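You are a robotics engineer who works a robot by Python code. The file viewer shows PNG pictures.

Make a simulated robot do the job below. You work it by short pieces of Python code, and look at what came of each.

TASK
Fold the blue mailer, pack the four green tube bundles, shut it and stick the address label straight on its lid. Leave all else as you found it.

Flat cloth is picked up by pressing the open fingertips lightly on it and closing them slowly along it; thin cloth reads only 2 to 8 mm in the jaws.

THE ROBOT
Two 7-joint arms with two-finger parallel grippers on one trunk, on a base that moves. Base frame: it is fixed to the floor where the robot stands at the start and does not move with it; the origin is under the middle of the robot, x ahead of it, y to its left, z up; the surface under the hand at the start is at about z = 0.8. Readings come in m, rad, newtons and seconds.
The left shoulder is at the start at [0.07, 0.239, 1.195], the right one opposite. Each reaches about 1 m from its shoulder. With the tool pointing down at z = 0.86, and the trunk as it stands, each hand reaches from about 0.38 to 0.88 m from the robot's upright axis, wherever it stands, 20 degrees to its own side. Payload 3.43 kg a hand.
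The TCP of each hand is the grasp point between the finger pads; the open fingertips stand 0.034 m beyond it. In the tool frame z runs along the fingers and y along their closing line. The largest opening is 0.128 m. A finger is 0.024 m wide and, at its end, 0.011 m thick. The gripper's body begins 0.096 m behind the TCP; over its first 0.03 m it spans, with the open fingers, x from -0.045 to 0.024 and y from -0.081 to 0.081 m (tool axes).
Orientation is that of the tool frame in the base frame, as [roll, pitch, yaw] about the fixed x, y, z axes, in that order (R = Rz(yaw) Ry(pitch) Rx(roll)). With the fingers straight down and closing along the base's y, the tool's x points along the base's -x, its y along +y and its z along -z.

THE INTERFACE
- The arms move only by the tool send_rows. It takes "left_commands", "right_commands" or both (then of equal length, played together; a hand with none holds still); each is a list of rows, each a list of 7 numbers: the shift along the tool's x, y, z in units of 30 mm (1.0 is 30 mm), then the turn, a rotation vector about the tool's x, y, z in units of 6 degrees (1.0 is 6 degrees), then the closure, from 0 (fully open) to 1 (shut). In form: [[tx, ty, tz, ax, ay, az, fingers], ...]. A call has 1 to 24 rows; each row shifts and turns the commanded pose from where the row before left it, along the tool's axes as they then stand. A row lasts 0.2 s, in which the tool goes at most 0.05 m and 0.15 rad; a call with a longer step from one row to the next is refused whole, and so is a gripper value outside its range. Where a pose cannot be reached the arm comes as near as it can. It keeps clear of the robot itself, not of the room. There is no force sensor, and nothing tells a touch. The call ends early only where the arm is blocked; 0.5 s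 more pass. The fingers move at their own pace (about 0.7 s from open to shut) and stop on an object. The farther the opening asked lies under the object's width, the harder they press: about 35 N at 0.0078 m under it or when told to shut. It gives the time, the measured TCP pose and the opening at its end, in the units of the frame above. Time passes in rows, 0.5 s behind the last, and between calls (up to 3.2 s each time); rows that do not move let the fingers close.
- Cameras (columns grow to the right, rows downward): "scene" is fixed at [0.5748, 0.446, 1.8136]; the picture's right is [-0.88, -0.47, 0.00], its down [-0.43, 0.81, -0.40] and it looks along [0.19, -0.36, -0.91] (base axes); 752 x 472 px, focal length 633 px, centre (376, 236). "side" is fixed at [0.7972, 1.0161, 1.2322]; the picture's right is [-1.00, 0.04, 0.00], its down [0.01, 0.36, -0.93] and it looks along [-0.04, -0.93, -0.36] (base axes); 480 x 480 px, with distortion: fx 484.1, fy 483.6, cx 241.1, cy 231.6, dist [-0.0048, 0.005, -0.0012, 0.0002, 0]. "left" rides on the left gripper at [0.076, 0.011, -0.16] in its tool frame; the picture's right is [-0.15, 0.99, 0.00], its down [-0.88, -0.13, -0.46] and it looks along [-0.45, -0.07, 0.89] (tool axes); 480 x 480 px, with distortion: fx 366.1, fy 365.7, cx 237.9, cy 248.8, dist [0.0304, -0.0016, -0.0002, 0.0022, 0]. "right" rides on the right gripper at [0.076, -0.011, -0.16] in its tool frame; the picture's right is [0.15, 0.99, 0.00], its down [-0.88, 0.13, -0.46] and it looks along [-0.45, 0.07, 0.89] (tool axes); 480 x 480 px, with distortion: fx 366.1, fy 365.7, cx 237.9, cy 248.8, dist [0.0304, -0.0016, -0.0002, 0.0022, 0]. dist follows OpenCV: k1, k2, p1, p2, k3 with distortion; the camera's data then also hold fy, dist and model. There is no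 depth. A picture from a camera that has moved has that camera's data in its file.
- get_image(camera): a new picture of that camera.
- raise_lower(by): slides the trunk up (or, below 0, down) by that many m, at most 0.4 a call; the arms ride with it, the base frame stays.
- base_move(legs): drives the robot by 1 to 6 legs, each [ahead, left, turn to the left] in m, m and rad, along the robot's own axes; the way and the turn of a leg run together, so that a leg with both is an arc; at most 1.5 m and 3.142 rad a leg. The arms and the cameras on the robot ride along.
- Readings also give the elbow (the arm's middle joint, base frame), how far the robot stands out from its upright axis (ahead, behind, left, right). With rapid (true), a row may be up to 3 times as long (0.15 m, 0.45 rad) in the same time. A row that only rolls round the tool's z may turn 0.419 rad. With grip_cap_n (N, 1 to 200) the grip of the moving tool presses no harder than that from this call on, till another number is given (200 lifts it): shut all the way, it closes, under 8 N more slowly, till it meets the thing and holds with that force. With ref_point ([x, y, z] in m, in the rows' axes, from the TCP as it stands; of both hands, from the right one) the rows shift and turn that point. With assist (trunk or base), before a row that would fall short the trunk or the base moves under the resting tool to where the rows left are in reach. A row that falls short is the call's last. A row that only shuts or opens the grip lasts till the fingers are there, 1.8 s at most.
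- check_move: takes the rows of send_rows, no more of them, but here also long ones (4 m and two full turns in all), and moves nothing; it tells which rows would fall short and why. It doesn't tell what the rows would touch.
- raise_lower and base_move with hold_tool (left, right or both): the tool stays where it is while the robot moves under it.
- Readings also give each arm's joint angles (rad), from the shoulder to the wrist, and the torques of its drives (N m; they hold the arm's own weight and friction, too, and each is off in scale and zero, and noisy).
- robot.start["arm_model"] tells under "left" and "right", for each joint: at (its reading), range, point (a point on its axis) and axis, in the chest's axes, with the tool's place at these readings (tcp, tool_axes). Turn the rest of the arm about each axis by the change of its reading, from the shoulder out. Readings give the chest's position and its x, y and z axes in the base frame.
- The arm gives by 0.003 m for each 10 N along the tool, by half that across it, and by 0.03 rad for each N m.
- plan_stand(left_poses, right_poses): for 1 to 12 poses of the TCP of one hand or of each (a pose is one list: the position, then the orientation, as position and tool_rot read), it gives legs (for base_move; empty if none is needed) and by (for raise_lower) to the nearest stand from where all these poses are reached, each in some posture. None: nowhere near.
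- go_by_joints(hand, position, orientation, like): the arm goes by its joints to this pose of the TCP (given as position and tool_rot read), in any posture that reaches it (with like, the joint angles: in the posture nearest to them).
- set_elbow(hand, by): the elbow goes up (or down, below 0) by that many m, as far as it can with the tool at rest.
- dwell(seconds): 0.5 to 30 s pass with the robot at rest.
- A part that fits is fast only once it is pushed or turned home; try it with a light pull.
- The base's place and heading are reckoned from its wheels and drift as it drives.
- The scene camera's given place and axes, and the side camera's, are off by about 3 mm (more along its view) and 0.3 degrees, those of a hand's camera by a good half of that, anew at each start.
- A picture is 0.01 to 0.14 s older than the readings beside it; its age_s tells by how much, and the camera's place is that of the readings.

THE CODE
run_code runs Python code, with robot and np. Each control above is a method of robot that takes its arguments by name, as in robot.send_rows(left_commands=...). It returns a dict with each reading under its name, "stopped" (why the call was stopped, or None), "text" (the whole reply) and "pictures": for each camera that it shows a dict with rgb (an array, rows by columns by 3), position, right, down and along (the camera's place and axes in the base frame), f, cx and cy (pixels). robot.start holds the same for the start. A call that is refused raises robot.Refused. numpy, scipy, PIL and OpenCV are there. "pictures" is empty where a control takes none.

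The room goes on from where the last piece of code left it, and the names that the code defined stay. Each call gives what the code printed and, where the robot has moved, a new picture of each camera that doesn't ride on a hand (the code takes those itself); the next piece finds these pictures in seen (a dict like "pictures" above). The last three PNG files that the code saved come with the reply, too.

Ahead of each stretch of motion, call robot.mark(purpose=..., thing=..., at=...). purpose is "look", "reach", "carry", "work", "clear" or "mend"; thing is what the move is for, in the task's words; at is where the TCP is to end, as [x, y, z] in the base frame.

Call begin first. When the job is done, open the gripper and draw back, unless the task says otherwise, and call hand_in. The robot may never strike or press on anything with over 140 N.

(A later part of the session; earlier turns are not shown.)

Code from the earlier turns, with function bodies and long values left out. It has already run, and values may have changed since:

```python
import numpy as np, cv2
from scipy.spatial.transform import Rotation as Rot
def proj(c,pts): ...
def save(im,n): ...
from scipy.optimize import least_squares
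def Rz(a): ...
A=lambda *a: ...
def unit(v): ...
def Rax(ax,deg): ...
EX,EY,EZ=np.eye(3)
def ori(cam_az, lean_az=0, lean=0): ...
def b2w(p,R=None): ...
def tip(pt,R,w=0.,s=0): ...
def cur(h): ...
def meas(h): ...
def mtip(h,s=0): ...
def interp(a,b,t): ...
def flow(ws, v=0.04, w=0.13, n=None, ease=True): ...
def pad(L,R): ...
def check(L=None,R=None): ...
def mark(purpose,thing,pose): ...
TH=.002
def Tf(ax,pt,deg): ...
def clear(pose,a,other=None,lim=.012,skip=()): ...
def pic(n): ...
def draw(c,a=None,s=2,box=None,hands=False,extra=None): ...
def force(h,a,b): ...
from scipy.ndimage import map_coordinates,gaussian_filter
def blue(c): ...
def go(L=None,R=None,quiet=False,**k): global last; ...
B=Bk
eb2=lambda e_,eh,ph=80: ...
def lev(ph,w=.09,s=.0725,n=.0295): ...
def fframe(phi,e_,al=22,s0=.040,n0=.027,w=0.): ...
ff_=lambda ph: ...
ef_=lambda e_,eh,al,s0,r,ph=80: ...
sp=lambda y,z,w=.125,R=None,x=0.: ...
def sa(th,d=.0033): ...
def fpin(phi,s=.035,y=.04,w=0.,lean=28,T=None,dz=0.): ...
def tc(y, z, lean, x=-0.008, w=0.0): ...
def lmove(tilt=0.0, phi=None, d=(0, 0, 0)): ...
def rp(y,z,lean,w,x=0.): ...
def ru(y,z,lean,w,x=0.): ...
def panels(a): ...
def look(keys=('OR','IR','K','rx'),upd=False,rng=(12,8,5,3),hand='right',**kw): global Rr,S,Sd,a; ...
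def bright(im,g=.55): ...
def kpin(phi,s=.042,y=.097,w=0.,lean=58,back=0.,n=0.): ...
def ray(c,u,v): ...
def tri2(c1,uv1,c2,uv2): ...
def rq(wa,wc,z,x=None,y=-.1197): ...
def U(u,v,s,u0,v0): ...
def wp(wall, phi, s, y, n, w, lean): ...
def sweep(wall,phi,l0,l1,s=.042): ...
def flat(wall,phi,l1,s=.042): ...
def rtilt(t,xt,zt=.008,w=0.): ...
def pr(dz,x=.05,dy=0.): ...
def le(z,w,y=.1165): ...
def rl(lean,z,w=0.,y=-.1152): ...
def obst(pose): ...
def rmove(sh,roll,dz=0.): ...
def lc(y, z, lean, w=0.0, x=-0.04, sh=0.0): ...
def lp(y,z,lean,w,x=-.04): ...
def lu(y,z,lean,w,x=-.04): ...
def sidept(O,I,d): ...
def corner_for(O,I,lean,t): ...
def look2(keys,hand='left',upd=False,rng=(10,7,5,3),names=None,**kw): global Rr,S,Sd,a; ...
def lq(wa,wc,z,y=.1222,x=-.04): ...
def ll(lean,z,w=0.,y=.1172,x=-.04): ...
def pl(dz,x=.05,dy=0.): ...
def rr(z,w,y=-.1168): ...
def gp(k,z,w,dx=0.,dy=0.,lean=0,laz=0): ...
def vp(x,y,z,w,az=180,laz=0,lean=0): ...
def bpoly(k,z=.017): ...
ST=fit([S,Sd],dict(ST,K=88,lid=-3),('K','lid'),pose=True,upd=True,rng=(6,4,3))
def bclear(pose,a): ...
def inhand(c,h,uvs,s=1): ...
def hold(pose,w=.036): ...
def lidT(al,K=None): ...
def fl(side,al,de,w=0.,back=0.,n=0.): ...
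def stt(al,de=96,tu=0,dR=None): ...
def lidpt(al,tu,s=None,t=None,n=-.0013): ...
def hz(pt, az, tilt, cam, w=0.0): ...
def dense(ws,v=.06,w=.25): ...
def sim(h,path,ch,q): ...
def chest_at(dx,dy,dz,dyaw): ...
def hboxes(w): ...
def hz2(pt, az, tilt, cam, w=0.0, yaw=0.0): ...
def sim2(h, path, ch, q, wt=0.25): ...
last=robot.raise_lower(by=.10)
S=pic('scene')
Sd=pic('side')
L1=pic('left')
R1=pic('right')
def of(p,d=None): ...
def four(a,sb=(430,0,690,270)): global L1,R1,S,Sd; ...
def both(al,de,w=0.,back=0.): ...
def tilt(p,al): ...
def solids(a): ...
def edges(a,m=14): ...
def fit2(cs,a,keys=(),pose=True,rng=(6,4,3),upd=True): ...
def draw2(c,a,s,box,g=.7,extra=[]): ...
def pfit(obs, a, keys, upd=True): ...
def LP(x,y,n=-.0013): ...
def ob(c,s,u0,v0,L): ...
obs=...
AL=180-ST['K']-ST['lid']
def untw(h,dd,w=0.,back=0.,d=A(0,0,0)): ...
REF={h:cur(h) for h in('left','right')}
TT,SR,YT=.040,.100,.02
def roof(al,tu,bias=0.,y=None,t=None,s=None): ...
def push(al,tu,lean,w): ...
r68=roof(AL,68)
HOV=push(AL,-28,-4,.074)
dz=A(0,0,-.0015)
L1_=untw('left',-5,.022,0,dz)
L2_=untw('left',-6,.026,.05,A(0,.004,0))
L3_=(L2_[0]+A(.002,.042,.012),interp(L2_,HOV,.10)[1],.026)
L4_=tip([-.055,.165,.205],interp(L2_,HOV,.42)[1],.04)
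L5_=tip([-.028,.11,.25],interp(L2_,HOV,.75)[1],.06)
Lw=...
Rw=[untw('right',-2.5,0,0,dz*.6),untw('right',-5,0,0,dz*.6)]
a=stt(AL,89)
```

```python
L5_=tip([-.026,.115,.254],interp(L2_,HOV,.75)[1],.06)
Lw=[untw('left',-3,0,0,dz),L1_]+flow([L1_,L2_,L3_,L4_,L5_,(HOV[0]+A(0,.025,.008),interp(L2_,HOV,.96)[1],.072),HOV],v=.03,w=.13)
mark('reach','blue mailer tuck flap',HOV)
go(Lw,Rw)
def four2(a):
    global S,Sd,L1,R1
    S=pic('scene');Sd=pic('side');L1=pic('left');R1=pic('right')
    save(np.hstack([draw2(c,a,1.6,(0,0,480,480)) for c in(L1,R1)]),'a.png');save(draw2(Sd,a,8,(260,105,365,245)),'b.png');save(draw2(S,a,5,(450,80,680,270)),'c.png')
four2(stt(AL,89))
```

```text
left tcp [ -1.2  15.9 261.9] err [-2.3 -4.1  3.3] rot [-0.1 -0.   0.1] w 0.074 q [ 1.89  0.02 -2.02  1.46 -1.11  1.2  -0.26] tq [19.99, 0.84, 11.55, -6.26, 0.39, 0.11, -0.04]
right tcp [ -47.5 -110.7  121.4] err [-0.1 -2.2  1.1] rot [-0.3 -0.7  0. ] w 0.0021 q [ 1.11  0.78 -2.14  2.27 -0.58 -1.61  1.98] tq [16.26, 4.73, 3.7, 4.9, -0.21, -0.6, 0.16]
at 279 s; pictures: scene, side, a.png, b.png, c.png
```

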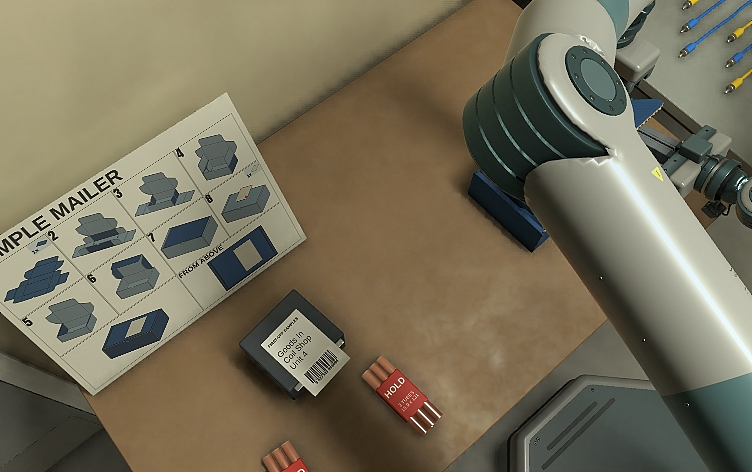

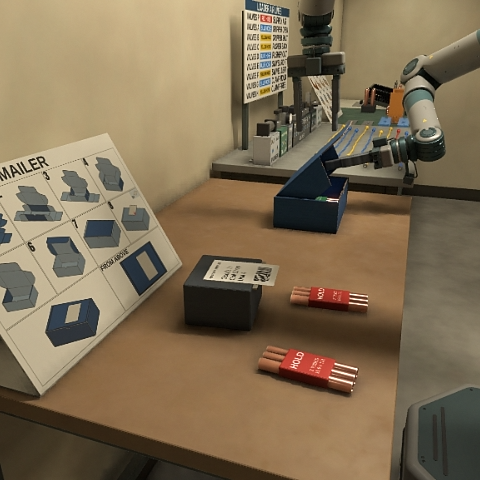

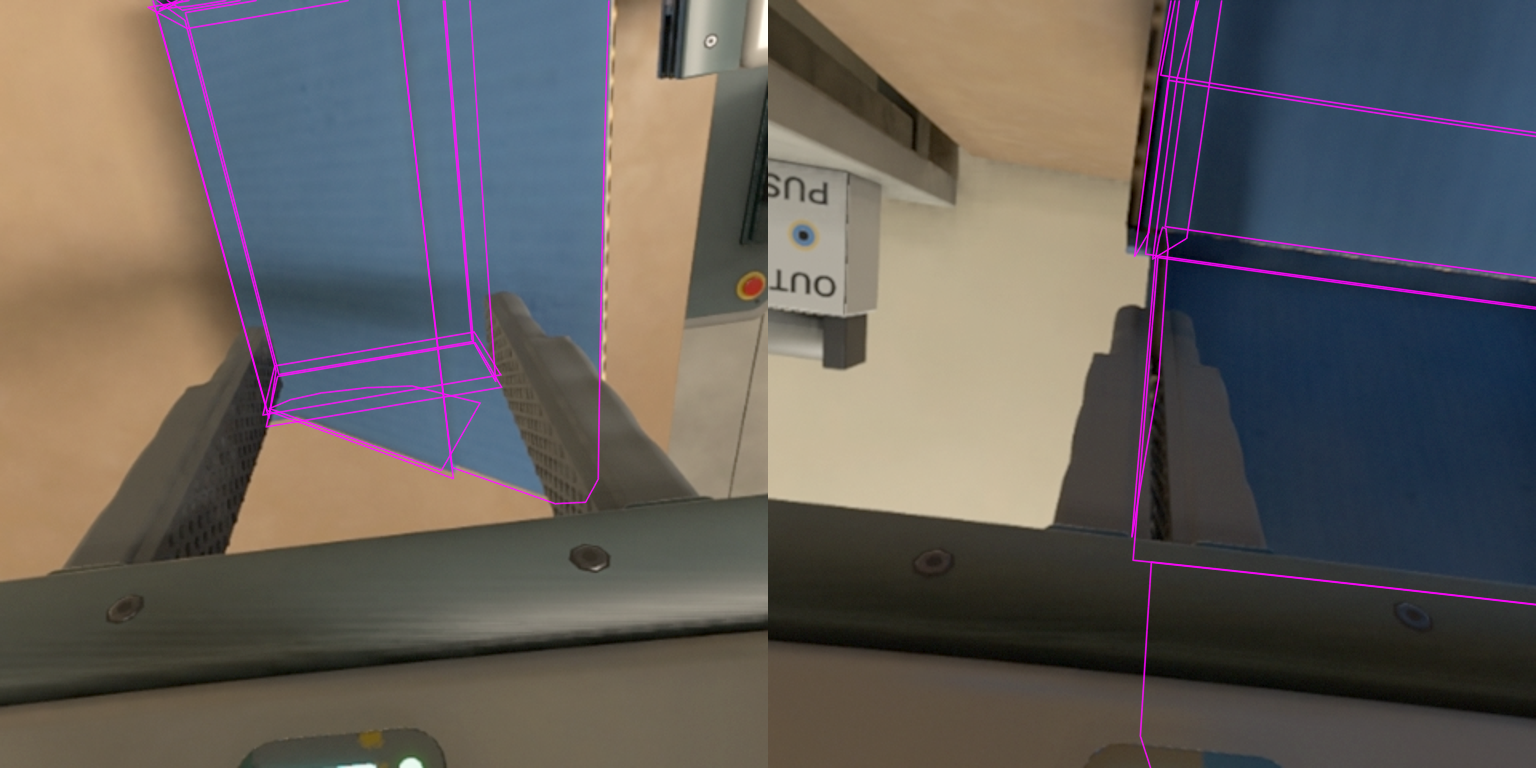

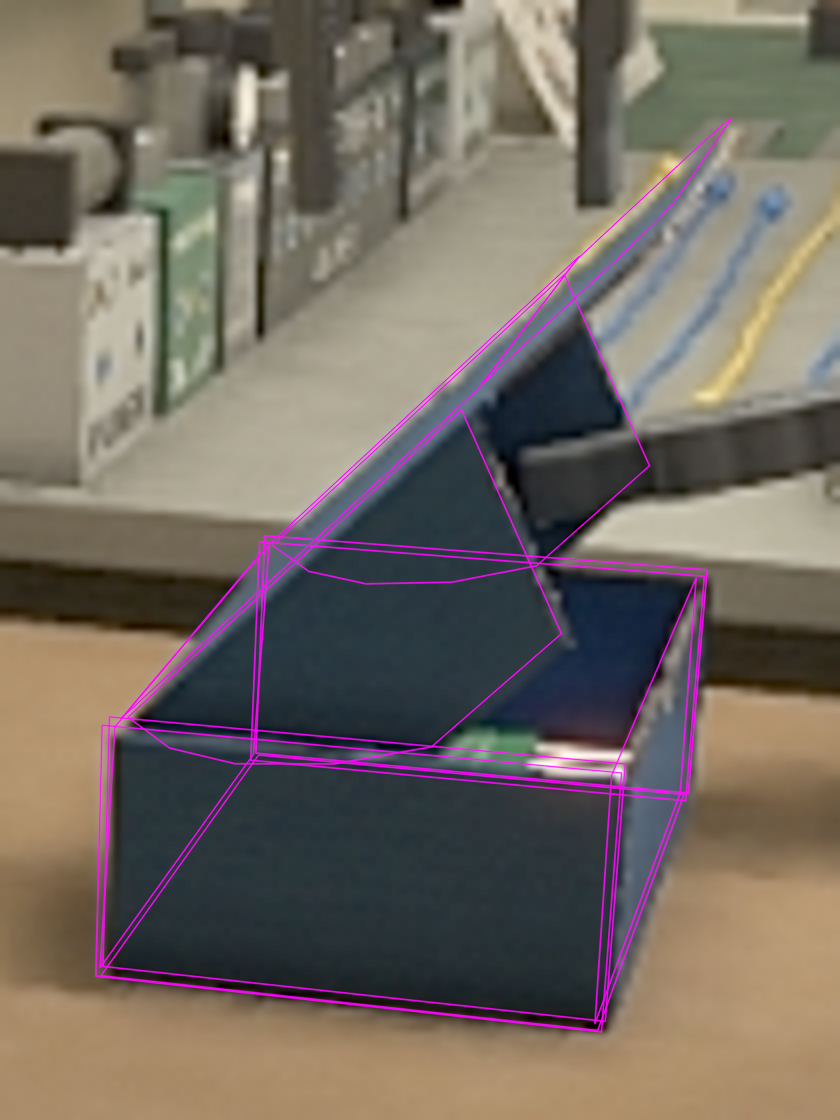

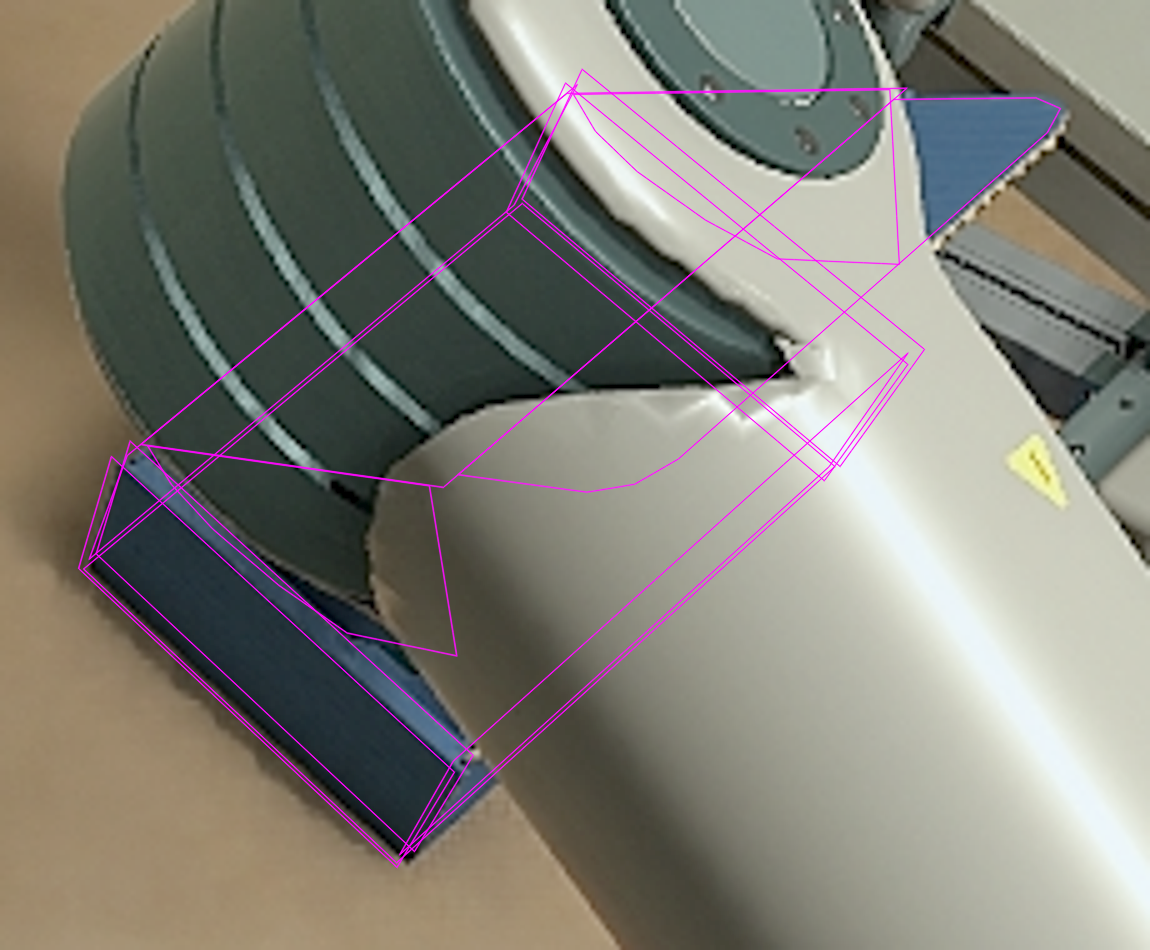

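```python
B['o']=b2w(A(-.002,-.0025,0));ST['K']=91.5;AL=46.
oL=A(.002,.004,-.003)
tus=[-18,-6,7,20,33,46,58,66,69]
r68=roof(AL,69,.001);le_=np.degrees(np.arcsin(r68[1][0,2]))
Lw=[of(push(AL,tu,-4+(le_+4)*(tu+28)/97,.074+(r68[2]-.074)*(tu+28)/97),oL*min(1,(i+1)/2)) for i,tu in enumerate(tus)]
bl=last
mark('work','blue mailer tuck flap',Lw[-1])
go(Lw,None)
print(force('left',bl,last),force('right',bl,last),mtip('left',1),mtip('left',-1),lidpt(AL,69,t=TT),lidpt(AL,69,s=SR))
four2(stt(AL,89,69))
```

```text
left tcp [-21.9  20.7 198.7] err [-2.8 -3.3  6.7] rot [-0.3  0.3  0.3] w 0.0741 q [ 1.72  0.01 -2.01  1.34 -1.02  1.27 -0.38] tq [17.2, -0.31, 7.73, -3.23, 0.0, 0.5, -0.33]
right tcp [ -46.7 -108.6  119.2] err [-1.3 -2.7 -1.1] rot [-0.3 -1.5  0.2] w 0.0021 q [ 1.1   0.78 -2.14  2.26 -0.6  -1.61  1.98] tq [19.31, 3.87, 5.67, 4.3, -0.88, -0.66, 0.05]
[ 2.3 -1.8  7.6] [-5.  -1.  -1.4] [-0.06711072  0.02032247  0.17669621] [0.00390352 0.02055273 0.15553646] [-0.06654231  0.          0.17288171] [0.00610656 0.         0.15261003]
at 281 s; pictures: scene, side, a.png, b.png, c.png
```

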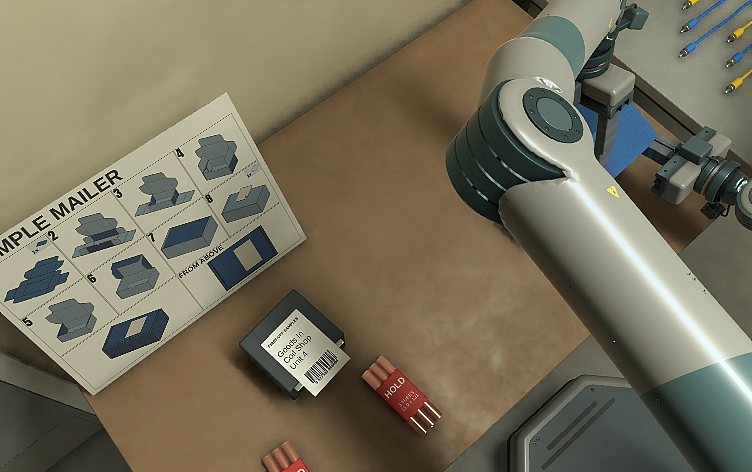

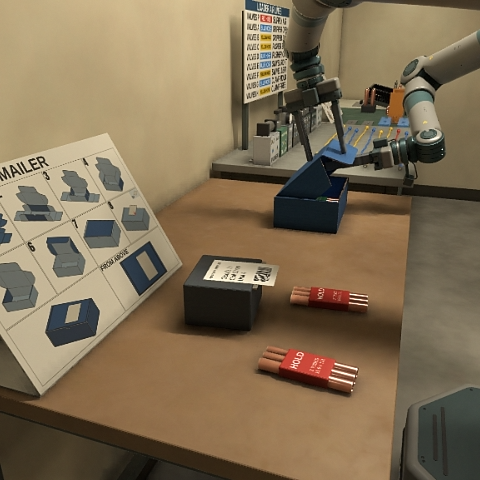

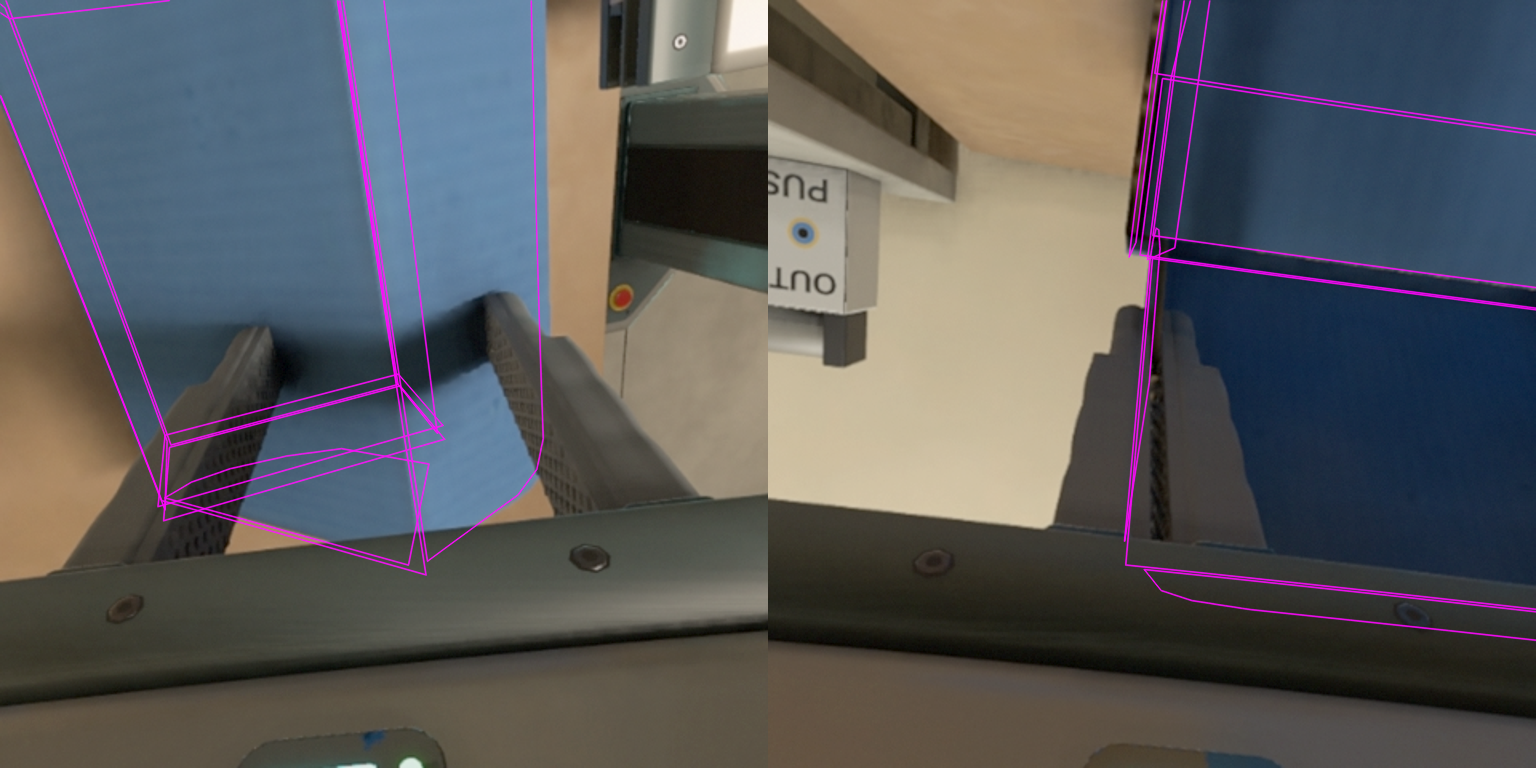

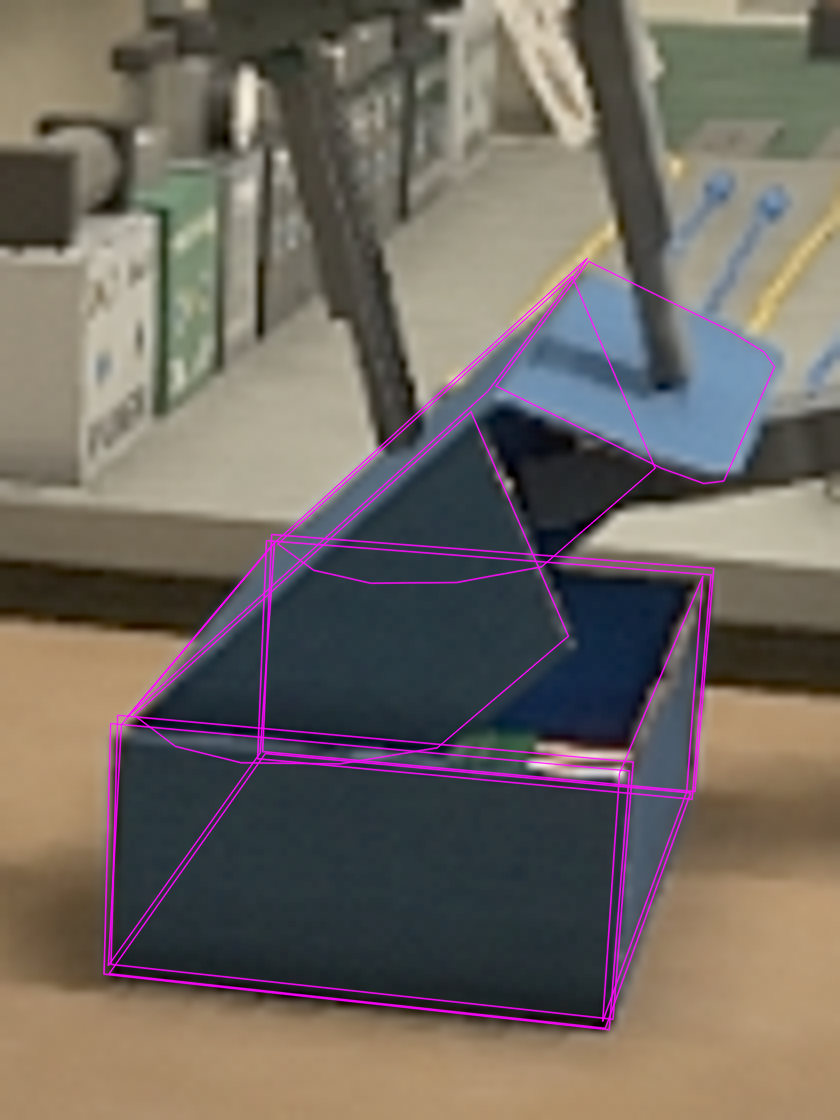

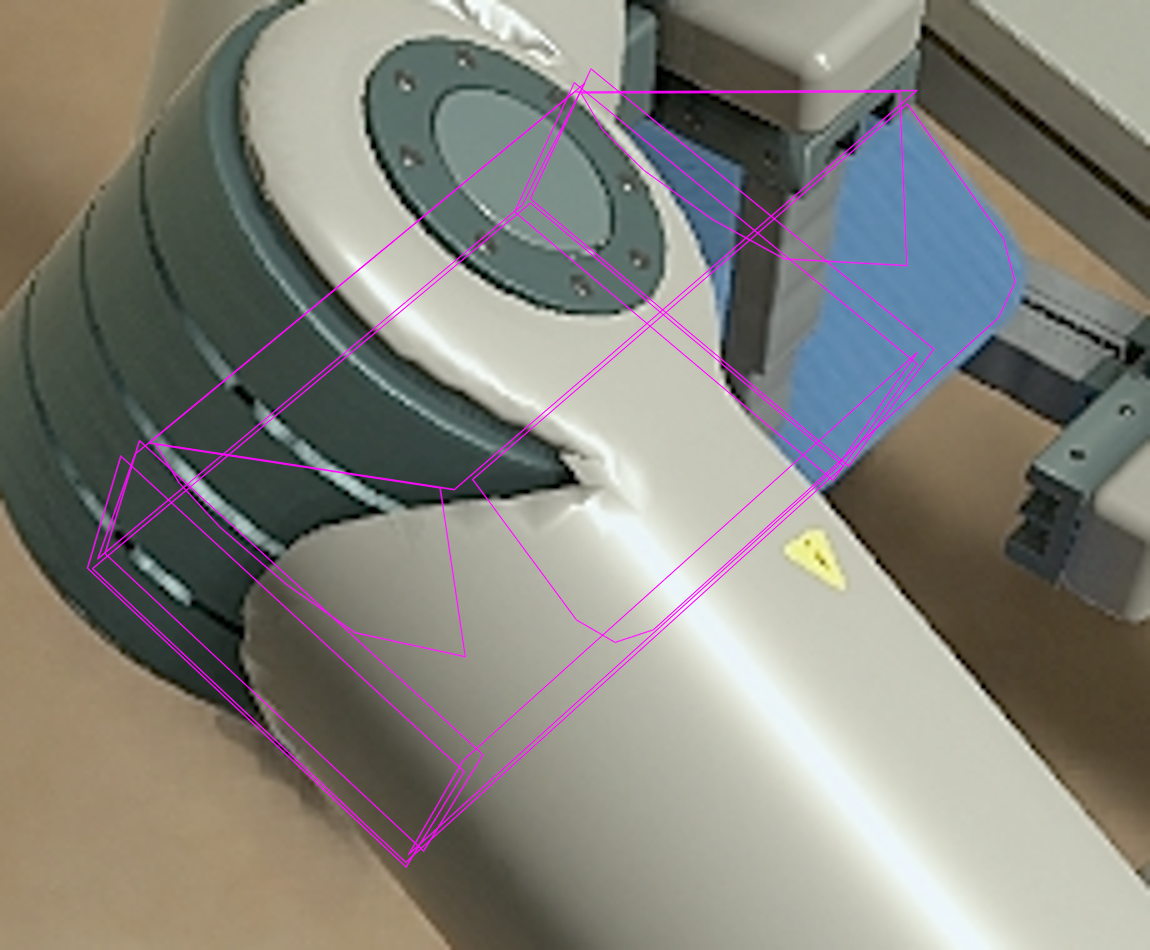

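```python
AL=45.;REF={h:cur(h) for h in('left','right')}
R1_=untw('right',-1,.02,0,A(0,0,0));R2_=untw('right',-1,.024,.055,A(0,-.003,0))
RWAIT=vp(-.02,-.25,.14,.03,180,-110,12)
R3_=(R2_[0]+A(.004,-.05,.008),interp(R2_,RWAIT,.08)[1],.024)
Rw=[R1_]+flow([R1_,R2_,R3_,tip([-.05,-.215,.14],interp(R2_,RWAIT,.45)[1],.028),RWAIT],v=.03,w=.13)
oL=A(.002,.004,-.0075)
st=[(44.5,72),(43.5,78),(42,85),(40,92),(38,99),(36,104.5),(34.3,108.5),(33.5,110)]
P=[of(roof(al,tu,.0005),oL) for al,tu in st];W_=[p[2]-.002 for p in P];print(np.round(W_,4))
W_=[.0735,.0735,.0695,.066,.0625,.059,.0555,.052]
L0=cur('left')
Lw=[L0]*4+[(p[0],p[1],w) for p,w in zip(P,W_)]
print(len(Rw),len(Lw))
Lp,Rp_=pad(Lw,Rw);SS=[(45,64)]*4+st+[st[-1]]*10
for p,q,s_ in zip(Lp,Rp_,SS): print((p[0]*1000).round(),round(np.degrees(np.arcsin(p[1][0,2]))),(q[0]*1000).round(),clear(q,stt(s_[0],89,s_[1]),p,lim=.02))
t=check(Lw,Rw)
```

```text
[0.0719 0.0692 0.0657 0.0621 0.0582 0.055  0.0526 0.0517]
15 12
[-19.  24. 192.] -16 [ -45. -107.  120.] {'tuck': ('fin+', np.float64(10.7)), 'dR': ('tip-', np.float64(7.1)), 'OR': ('tip-', np.float64(19.7)), 'hand': ('body', 78), 'zmin': np.float64(56.4)}
[-19.  24. 192.] -16 [ -69. -107.  126.] {'tuck': ('fin+', np.float64(12.1)), 'dR': ('tip-', np.float64(7.9)), 'hand': ('body', 96), 'zmin': np.float64(62.0)}
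[-19.  24. 192.] -16 [ -96. -110.  134.] {'tuck': ('fin+', np.float64(12.1)), 'dR': ('tip-', np.float64(13.8)), 'hand': ('fin+', 98), 'zmin': np.float64(69.7)}
[-19.  24. 192.] -16 [ -98. -123.  139.] {'tuck': ('fin+', np.float64(9.5)), 'dR': ('tip+', np.float64(12.3)), 'hand': ('fin+', 109), 'zmin': np.float64(81.0)}
[-22.  24. 184.] -13 [ -95. -157.  143.] {'hand': ('fin+', 140), 'zmin': np.float64(94.2)}
[-25.  24. 181.] -10 [ -91. -177.  149.] {'hand': ('body', 153), 'zmin': np.float64(118.6)}
[-28.  24. 177.] -5 [ -86. -194.  155.] {'hand': ('body', 131), 'zmin': np.float64(125.0)}
[-31.  24. 171.] 0 [ -79. -208.  161.] {'hand': ('body', 106), 'zmin': np.float64(128.3)}
[-34.  24. 166.] 4 [ -72. -219.  165.] {'hand': ('body', 92), 'zmin': np.float64(129.8)}
[-37.  24. 161.] 8 [ -65. -229.  168.] {'hand': ('body', 94), 'zmin': np.float64(130.2)}
[-39.  24. 157.] 12 [ -57. -238.  170.] {'hand': ('body', 104), 'zmin': np.float64(131.0)}
[-40.  24. 155.] 13 [ -48. -245.  171.] {'hand': ('body', 113), 'zmin': np.float64(131.8)}
[-40.  24. 155.] 13 [ -38. -251.  173.] {'hand': ('body', 121), 'zmin': np.float64(132.8)}
[-40.  24. 155.] 13 [ -27. -256.  173.] {'hand': ('body', 127), 'zmin': np.float64(133.7)}
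[-40.  24. 155.] 13 [ -22. -257.  173.] {'hand': ('body', 129), 'zmin': np.float64(134.1)}
every row is in reach
at 281 s; pictures: scene, side
```

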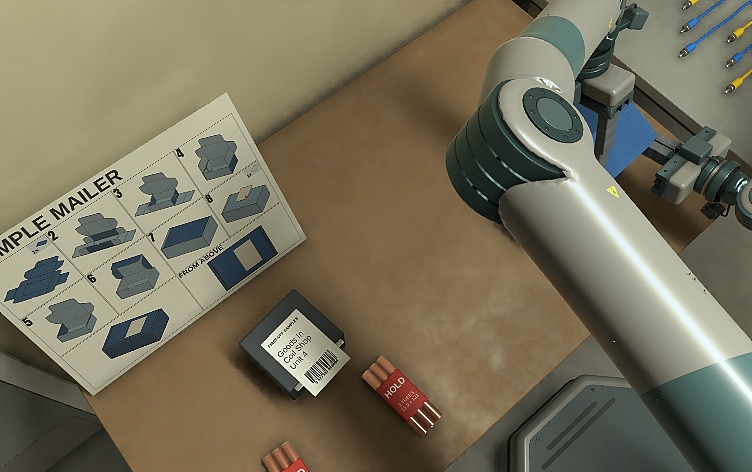

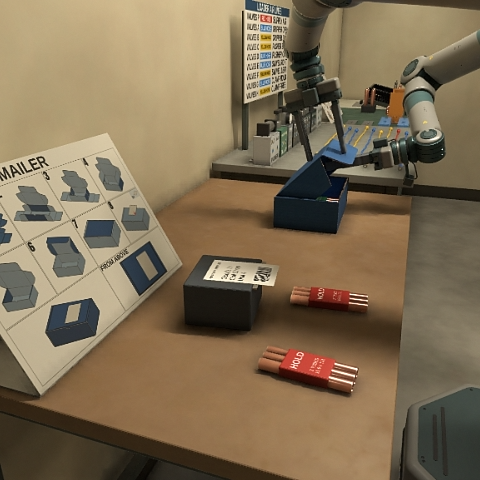

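```python
Lw=[L0]+Lw
mark('work','blue mailer tuck flap',Lw[-1])
go(Lw,Rw)
print(force('left',bl,last),mtip('left',1),mtip('left',-1),lidpt(33.5,110,t=TT),lidpt(33.5,110,s=SR))
four2(stt(33.5,89,110))
```

```text
left tcp [-42.3  20.  158.5] err [-2.2 -4.   3.2] rot [-0.2  0.3  0.1] w 0.053 q [ 1.88 -0.08 -2.23  1.79 -1.63  0.9   0.32] tq [18.03, 2.48, 9.12, -6.21, -0.18, 0.47, -0.11]
right tcp [ -22.4 -260.3  172.4] err [-0.  -3.6 -0.9] rot [-0.1 -0.2  0.1] w 0.0293 q [ 1.77  1.06 -2.09  1.85  1.68 -1.03  0.68] tq [20.91, -3.63, 9.51, -0.23, -0.2, 0.17, -0.14]
[-3.5 -0.8  6.4] [-0.06077908  0.01987013  0.11956271] [-0.00904037  0.0199694   0.13105598] [-0.06063057  0.          0.12369626] [-0.00803381  0.          0.13605075]
at 285 s; pictures: scene, side, a.png, b.png, c.png
```

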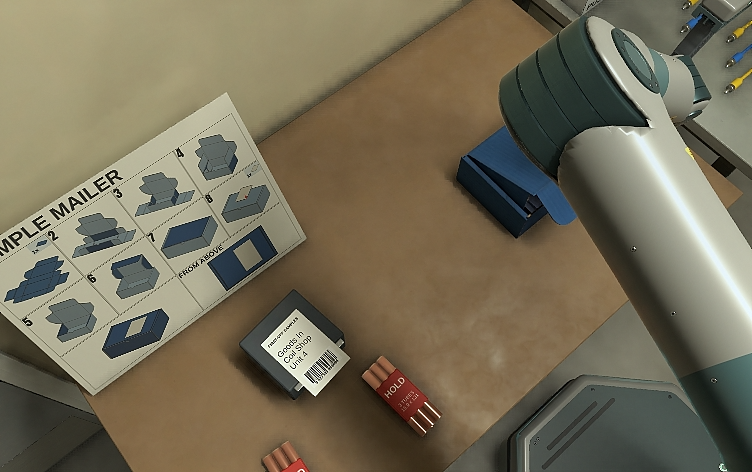

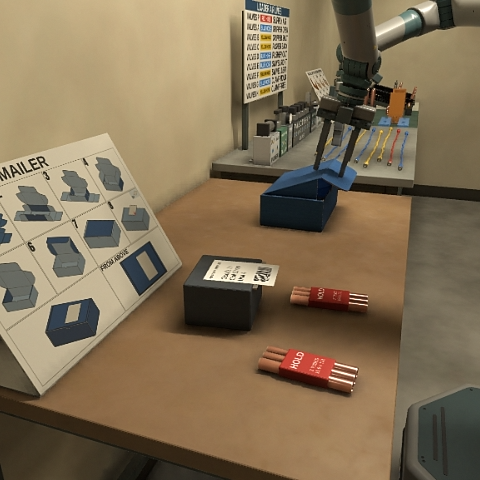

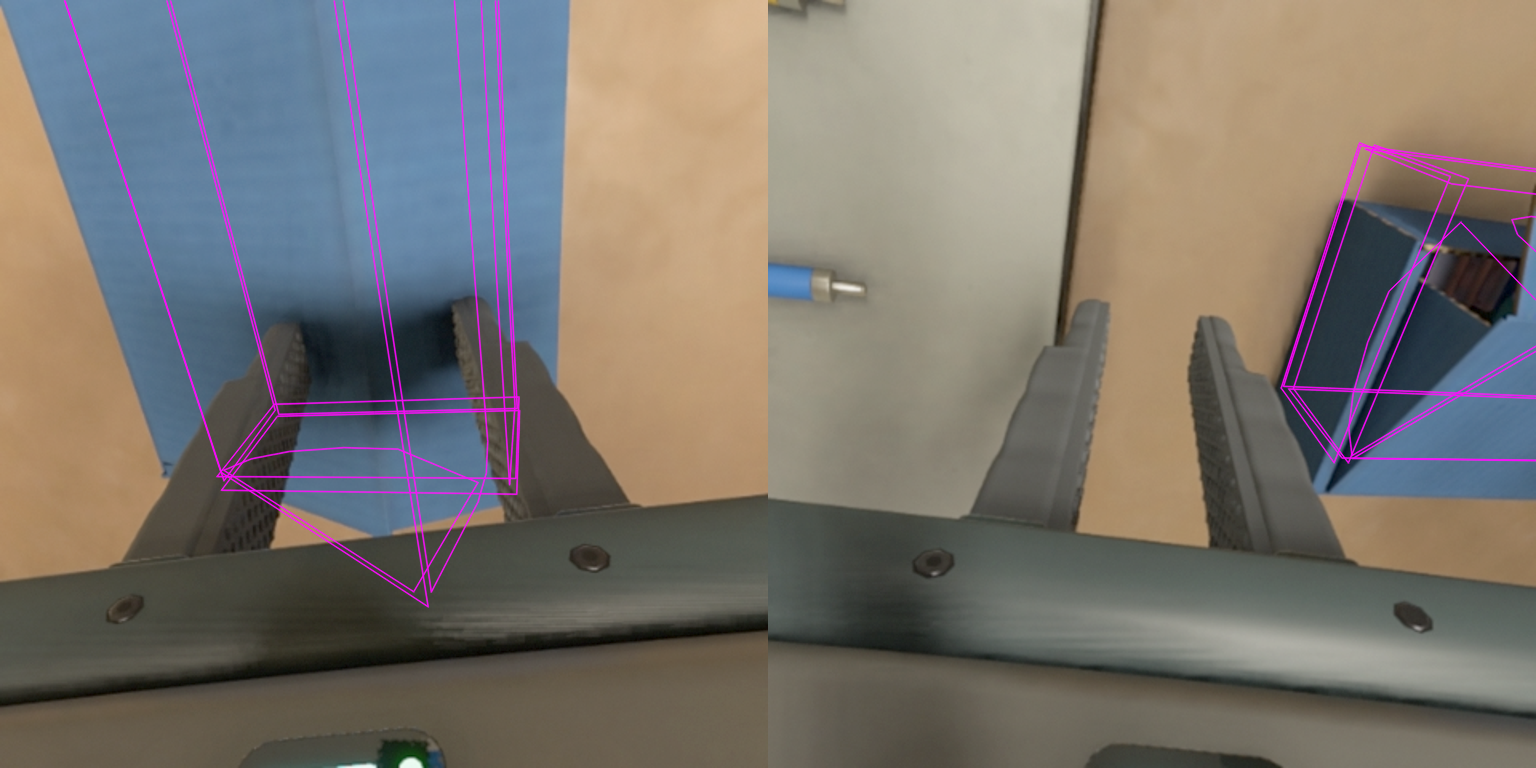

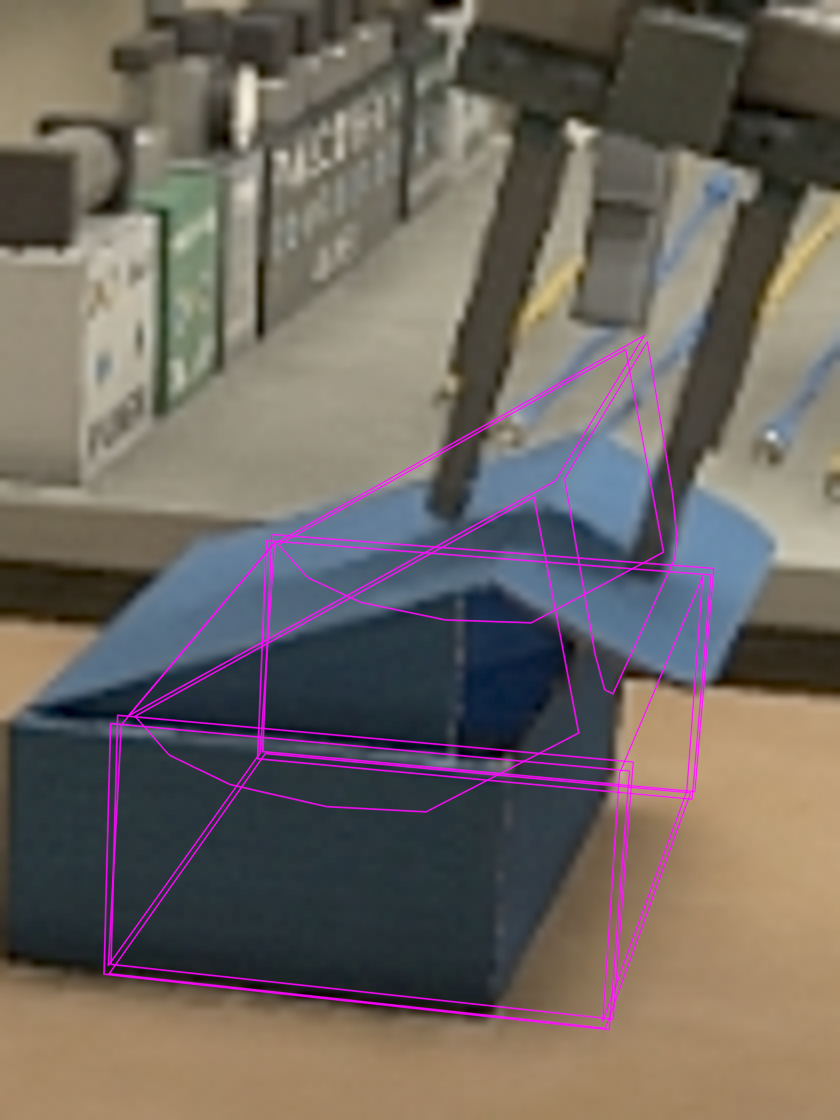

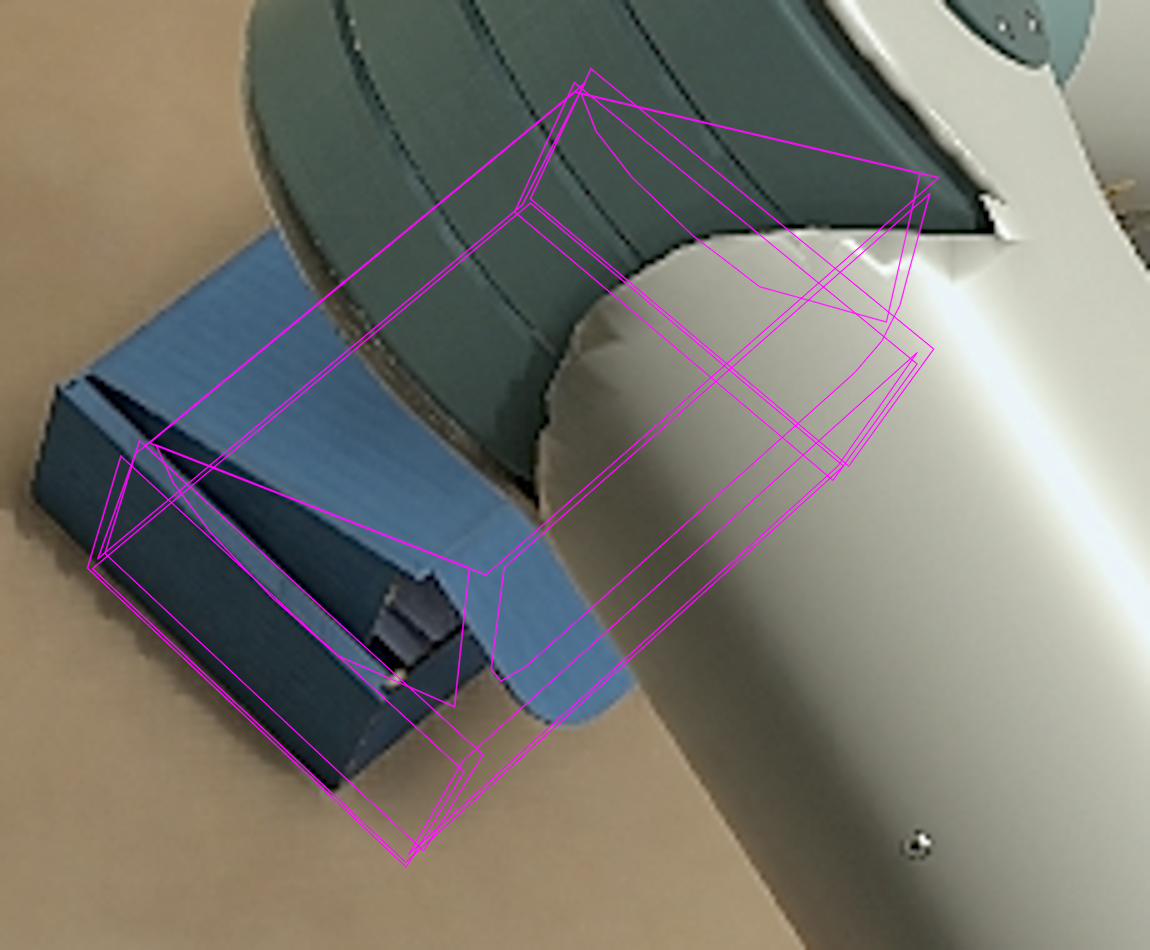

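```python
obs=ob(Sd,8,260,105,[(14,716,(.078,.1198,.0815)),(10,957,(.078,.1198,0)),(495,1020,(-.078,.1198,0)),(508,768,(-.078,.1198,.0815)),(612,780,(-.078,-.1198,0)),(482,572,LP(.305,.1085)),(597,428,LP(.305,-.1085)),(775,545,LP(.374,-.09)),(712,680,LP(.374,.09))])
obs+=ob(S,5,450,80,[(57,386,(.078,.1198,.0815)),(30,492,(.078,.1198,0)),(333,793,(-.078,.1198,0)),(383,700,(-.078,.1198,.0815)),(421,580,LP(.305,.1085)),(562,726,LP(.371,.096))])
obs+=ob(R1,1.6,0,0,[(575,201,(-.078,-.1198,0)),(647,241,(-.078,-.1198,.0815))])
a=pfit(obs,stt(21,89,47),('K','lid','tuck'))
ST.update(a);AL=180-a['K']-a['lid'];print(AL)
four2(a)
f=mtip('left',1);C=lidpt(AL,0,s=.1495);print(f,C,np.linalg.norm((f-C)[[0,2]]),np.degrees(np.arctan2(C[2]-f[2],C[0]-f[0]))+AL,mtip('left',-1))
```

```text
pfit [31.9 -2.8] -1.35 {'K': 91.6, 'lid': 68.4, 'tuck': 46.0} [-1.2 -0.9 -1.2  0.  -0.1 -0.5  0.4 -1.1  0.1  0.4  0.5  0.9  0.3 -0.7
 -0.4 -1.  -1.1  0.2  0.2 -0.9 -0.2  1.1  0.3  0.7  0.8 -0.6 -0.2 -0.
  0.2  0.4 -1.7 -1.9  3.7  1.5]
19.998893707973906
[-0.09321622  0.02047708  0.11956271] [-0.06555445  0.          0.1321198 ] 0.03037851640178692 44.41462107056468 [-0.04149422  0.02179597  0.13105598]
at 285 s; pictures: a.png, b.png, c.png
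```

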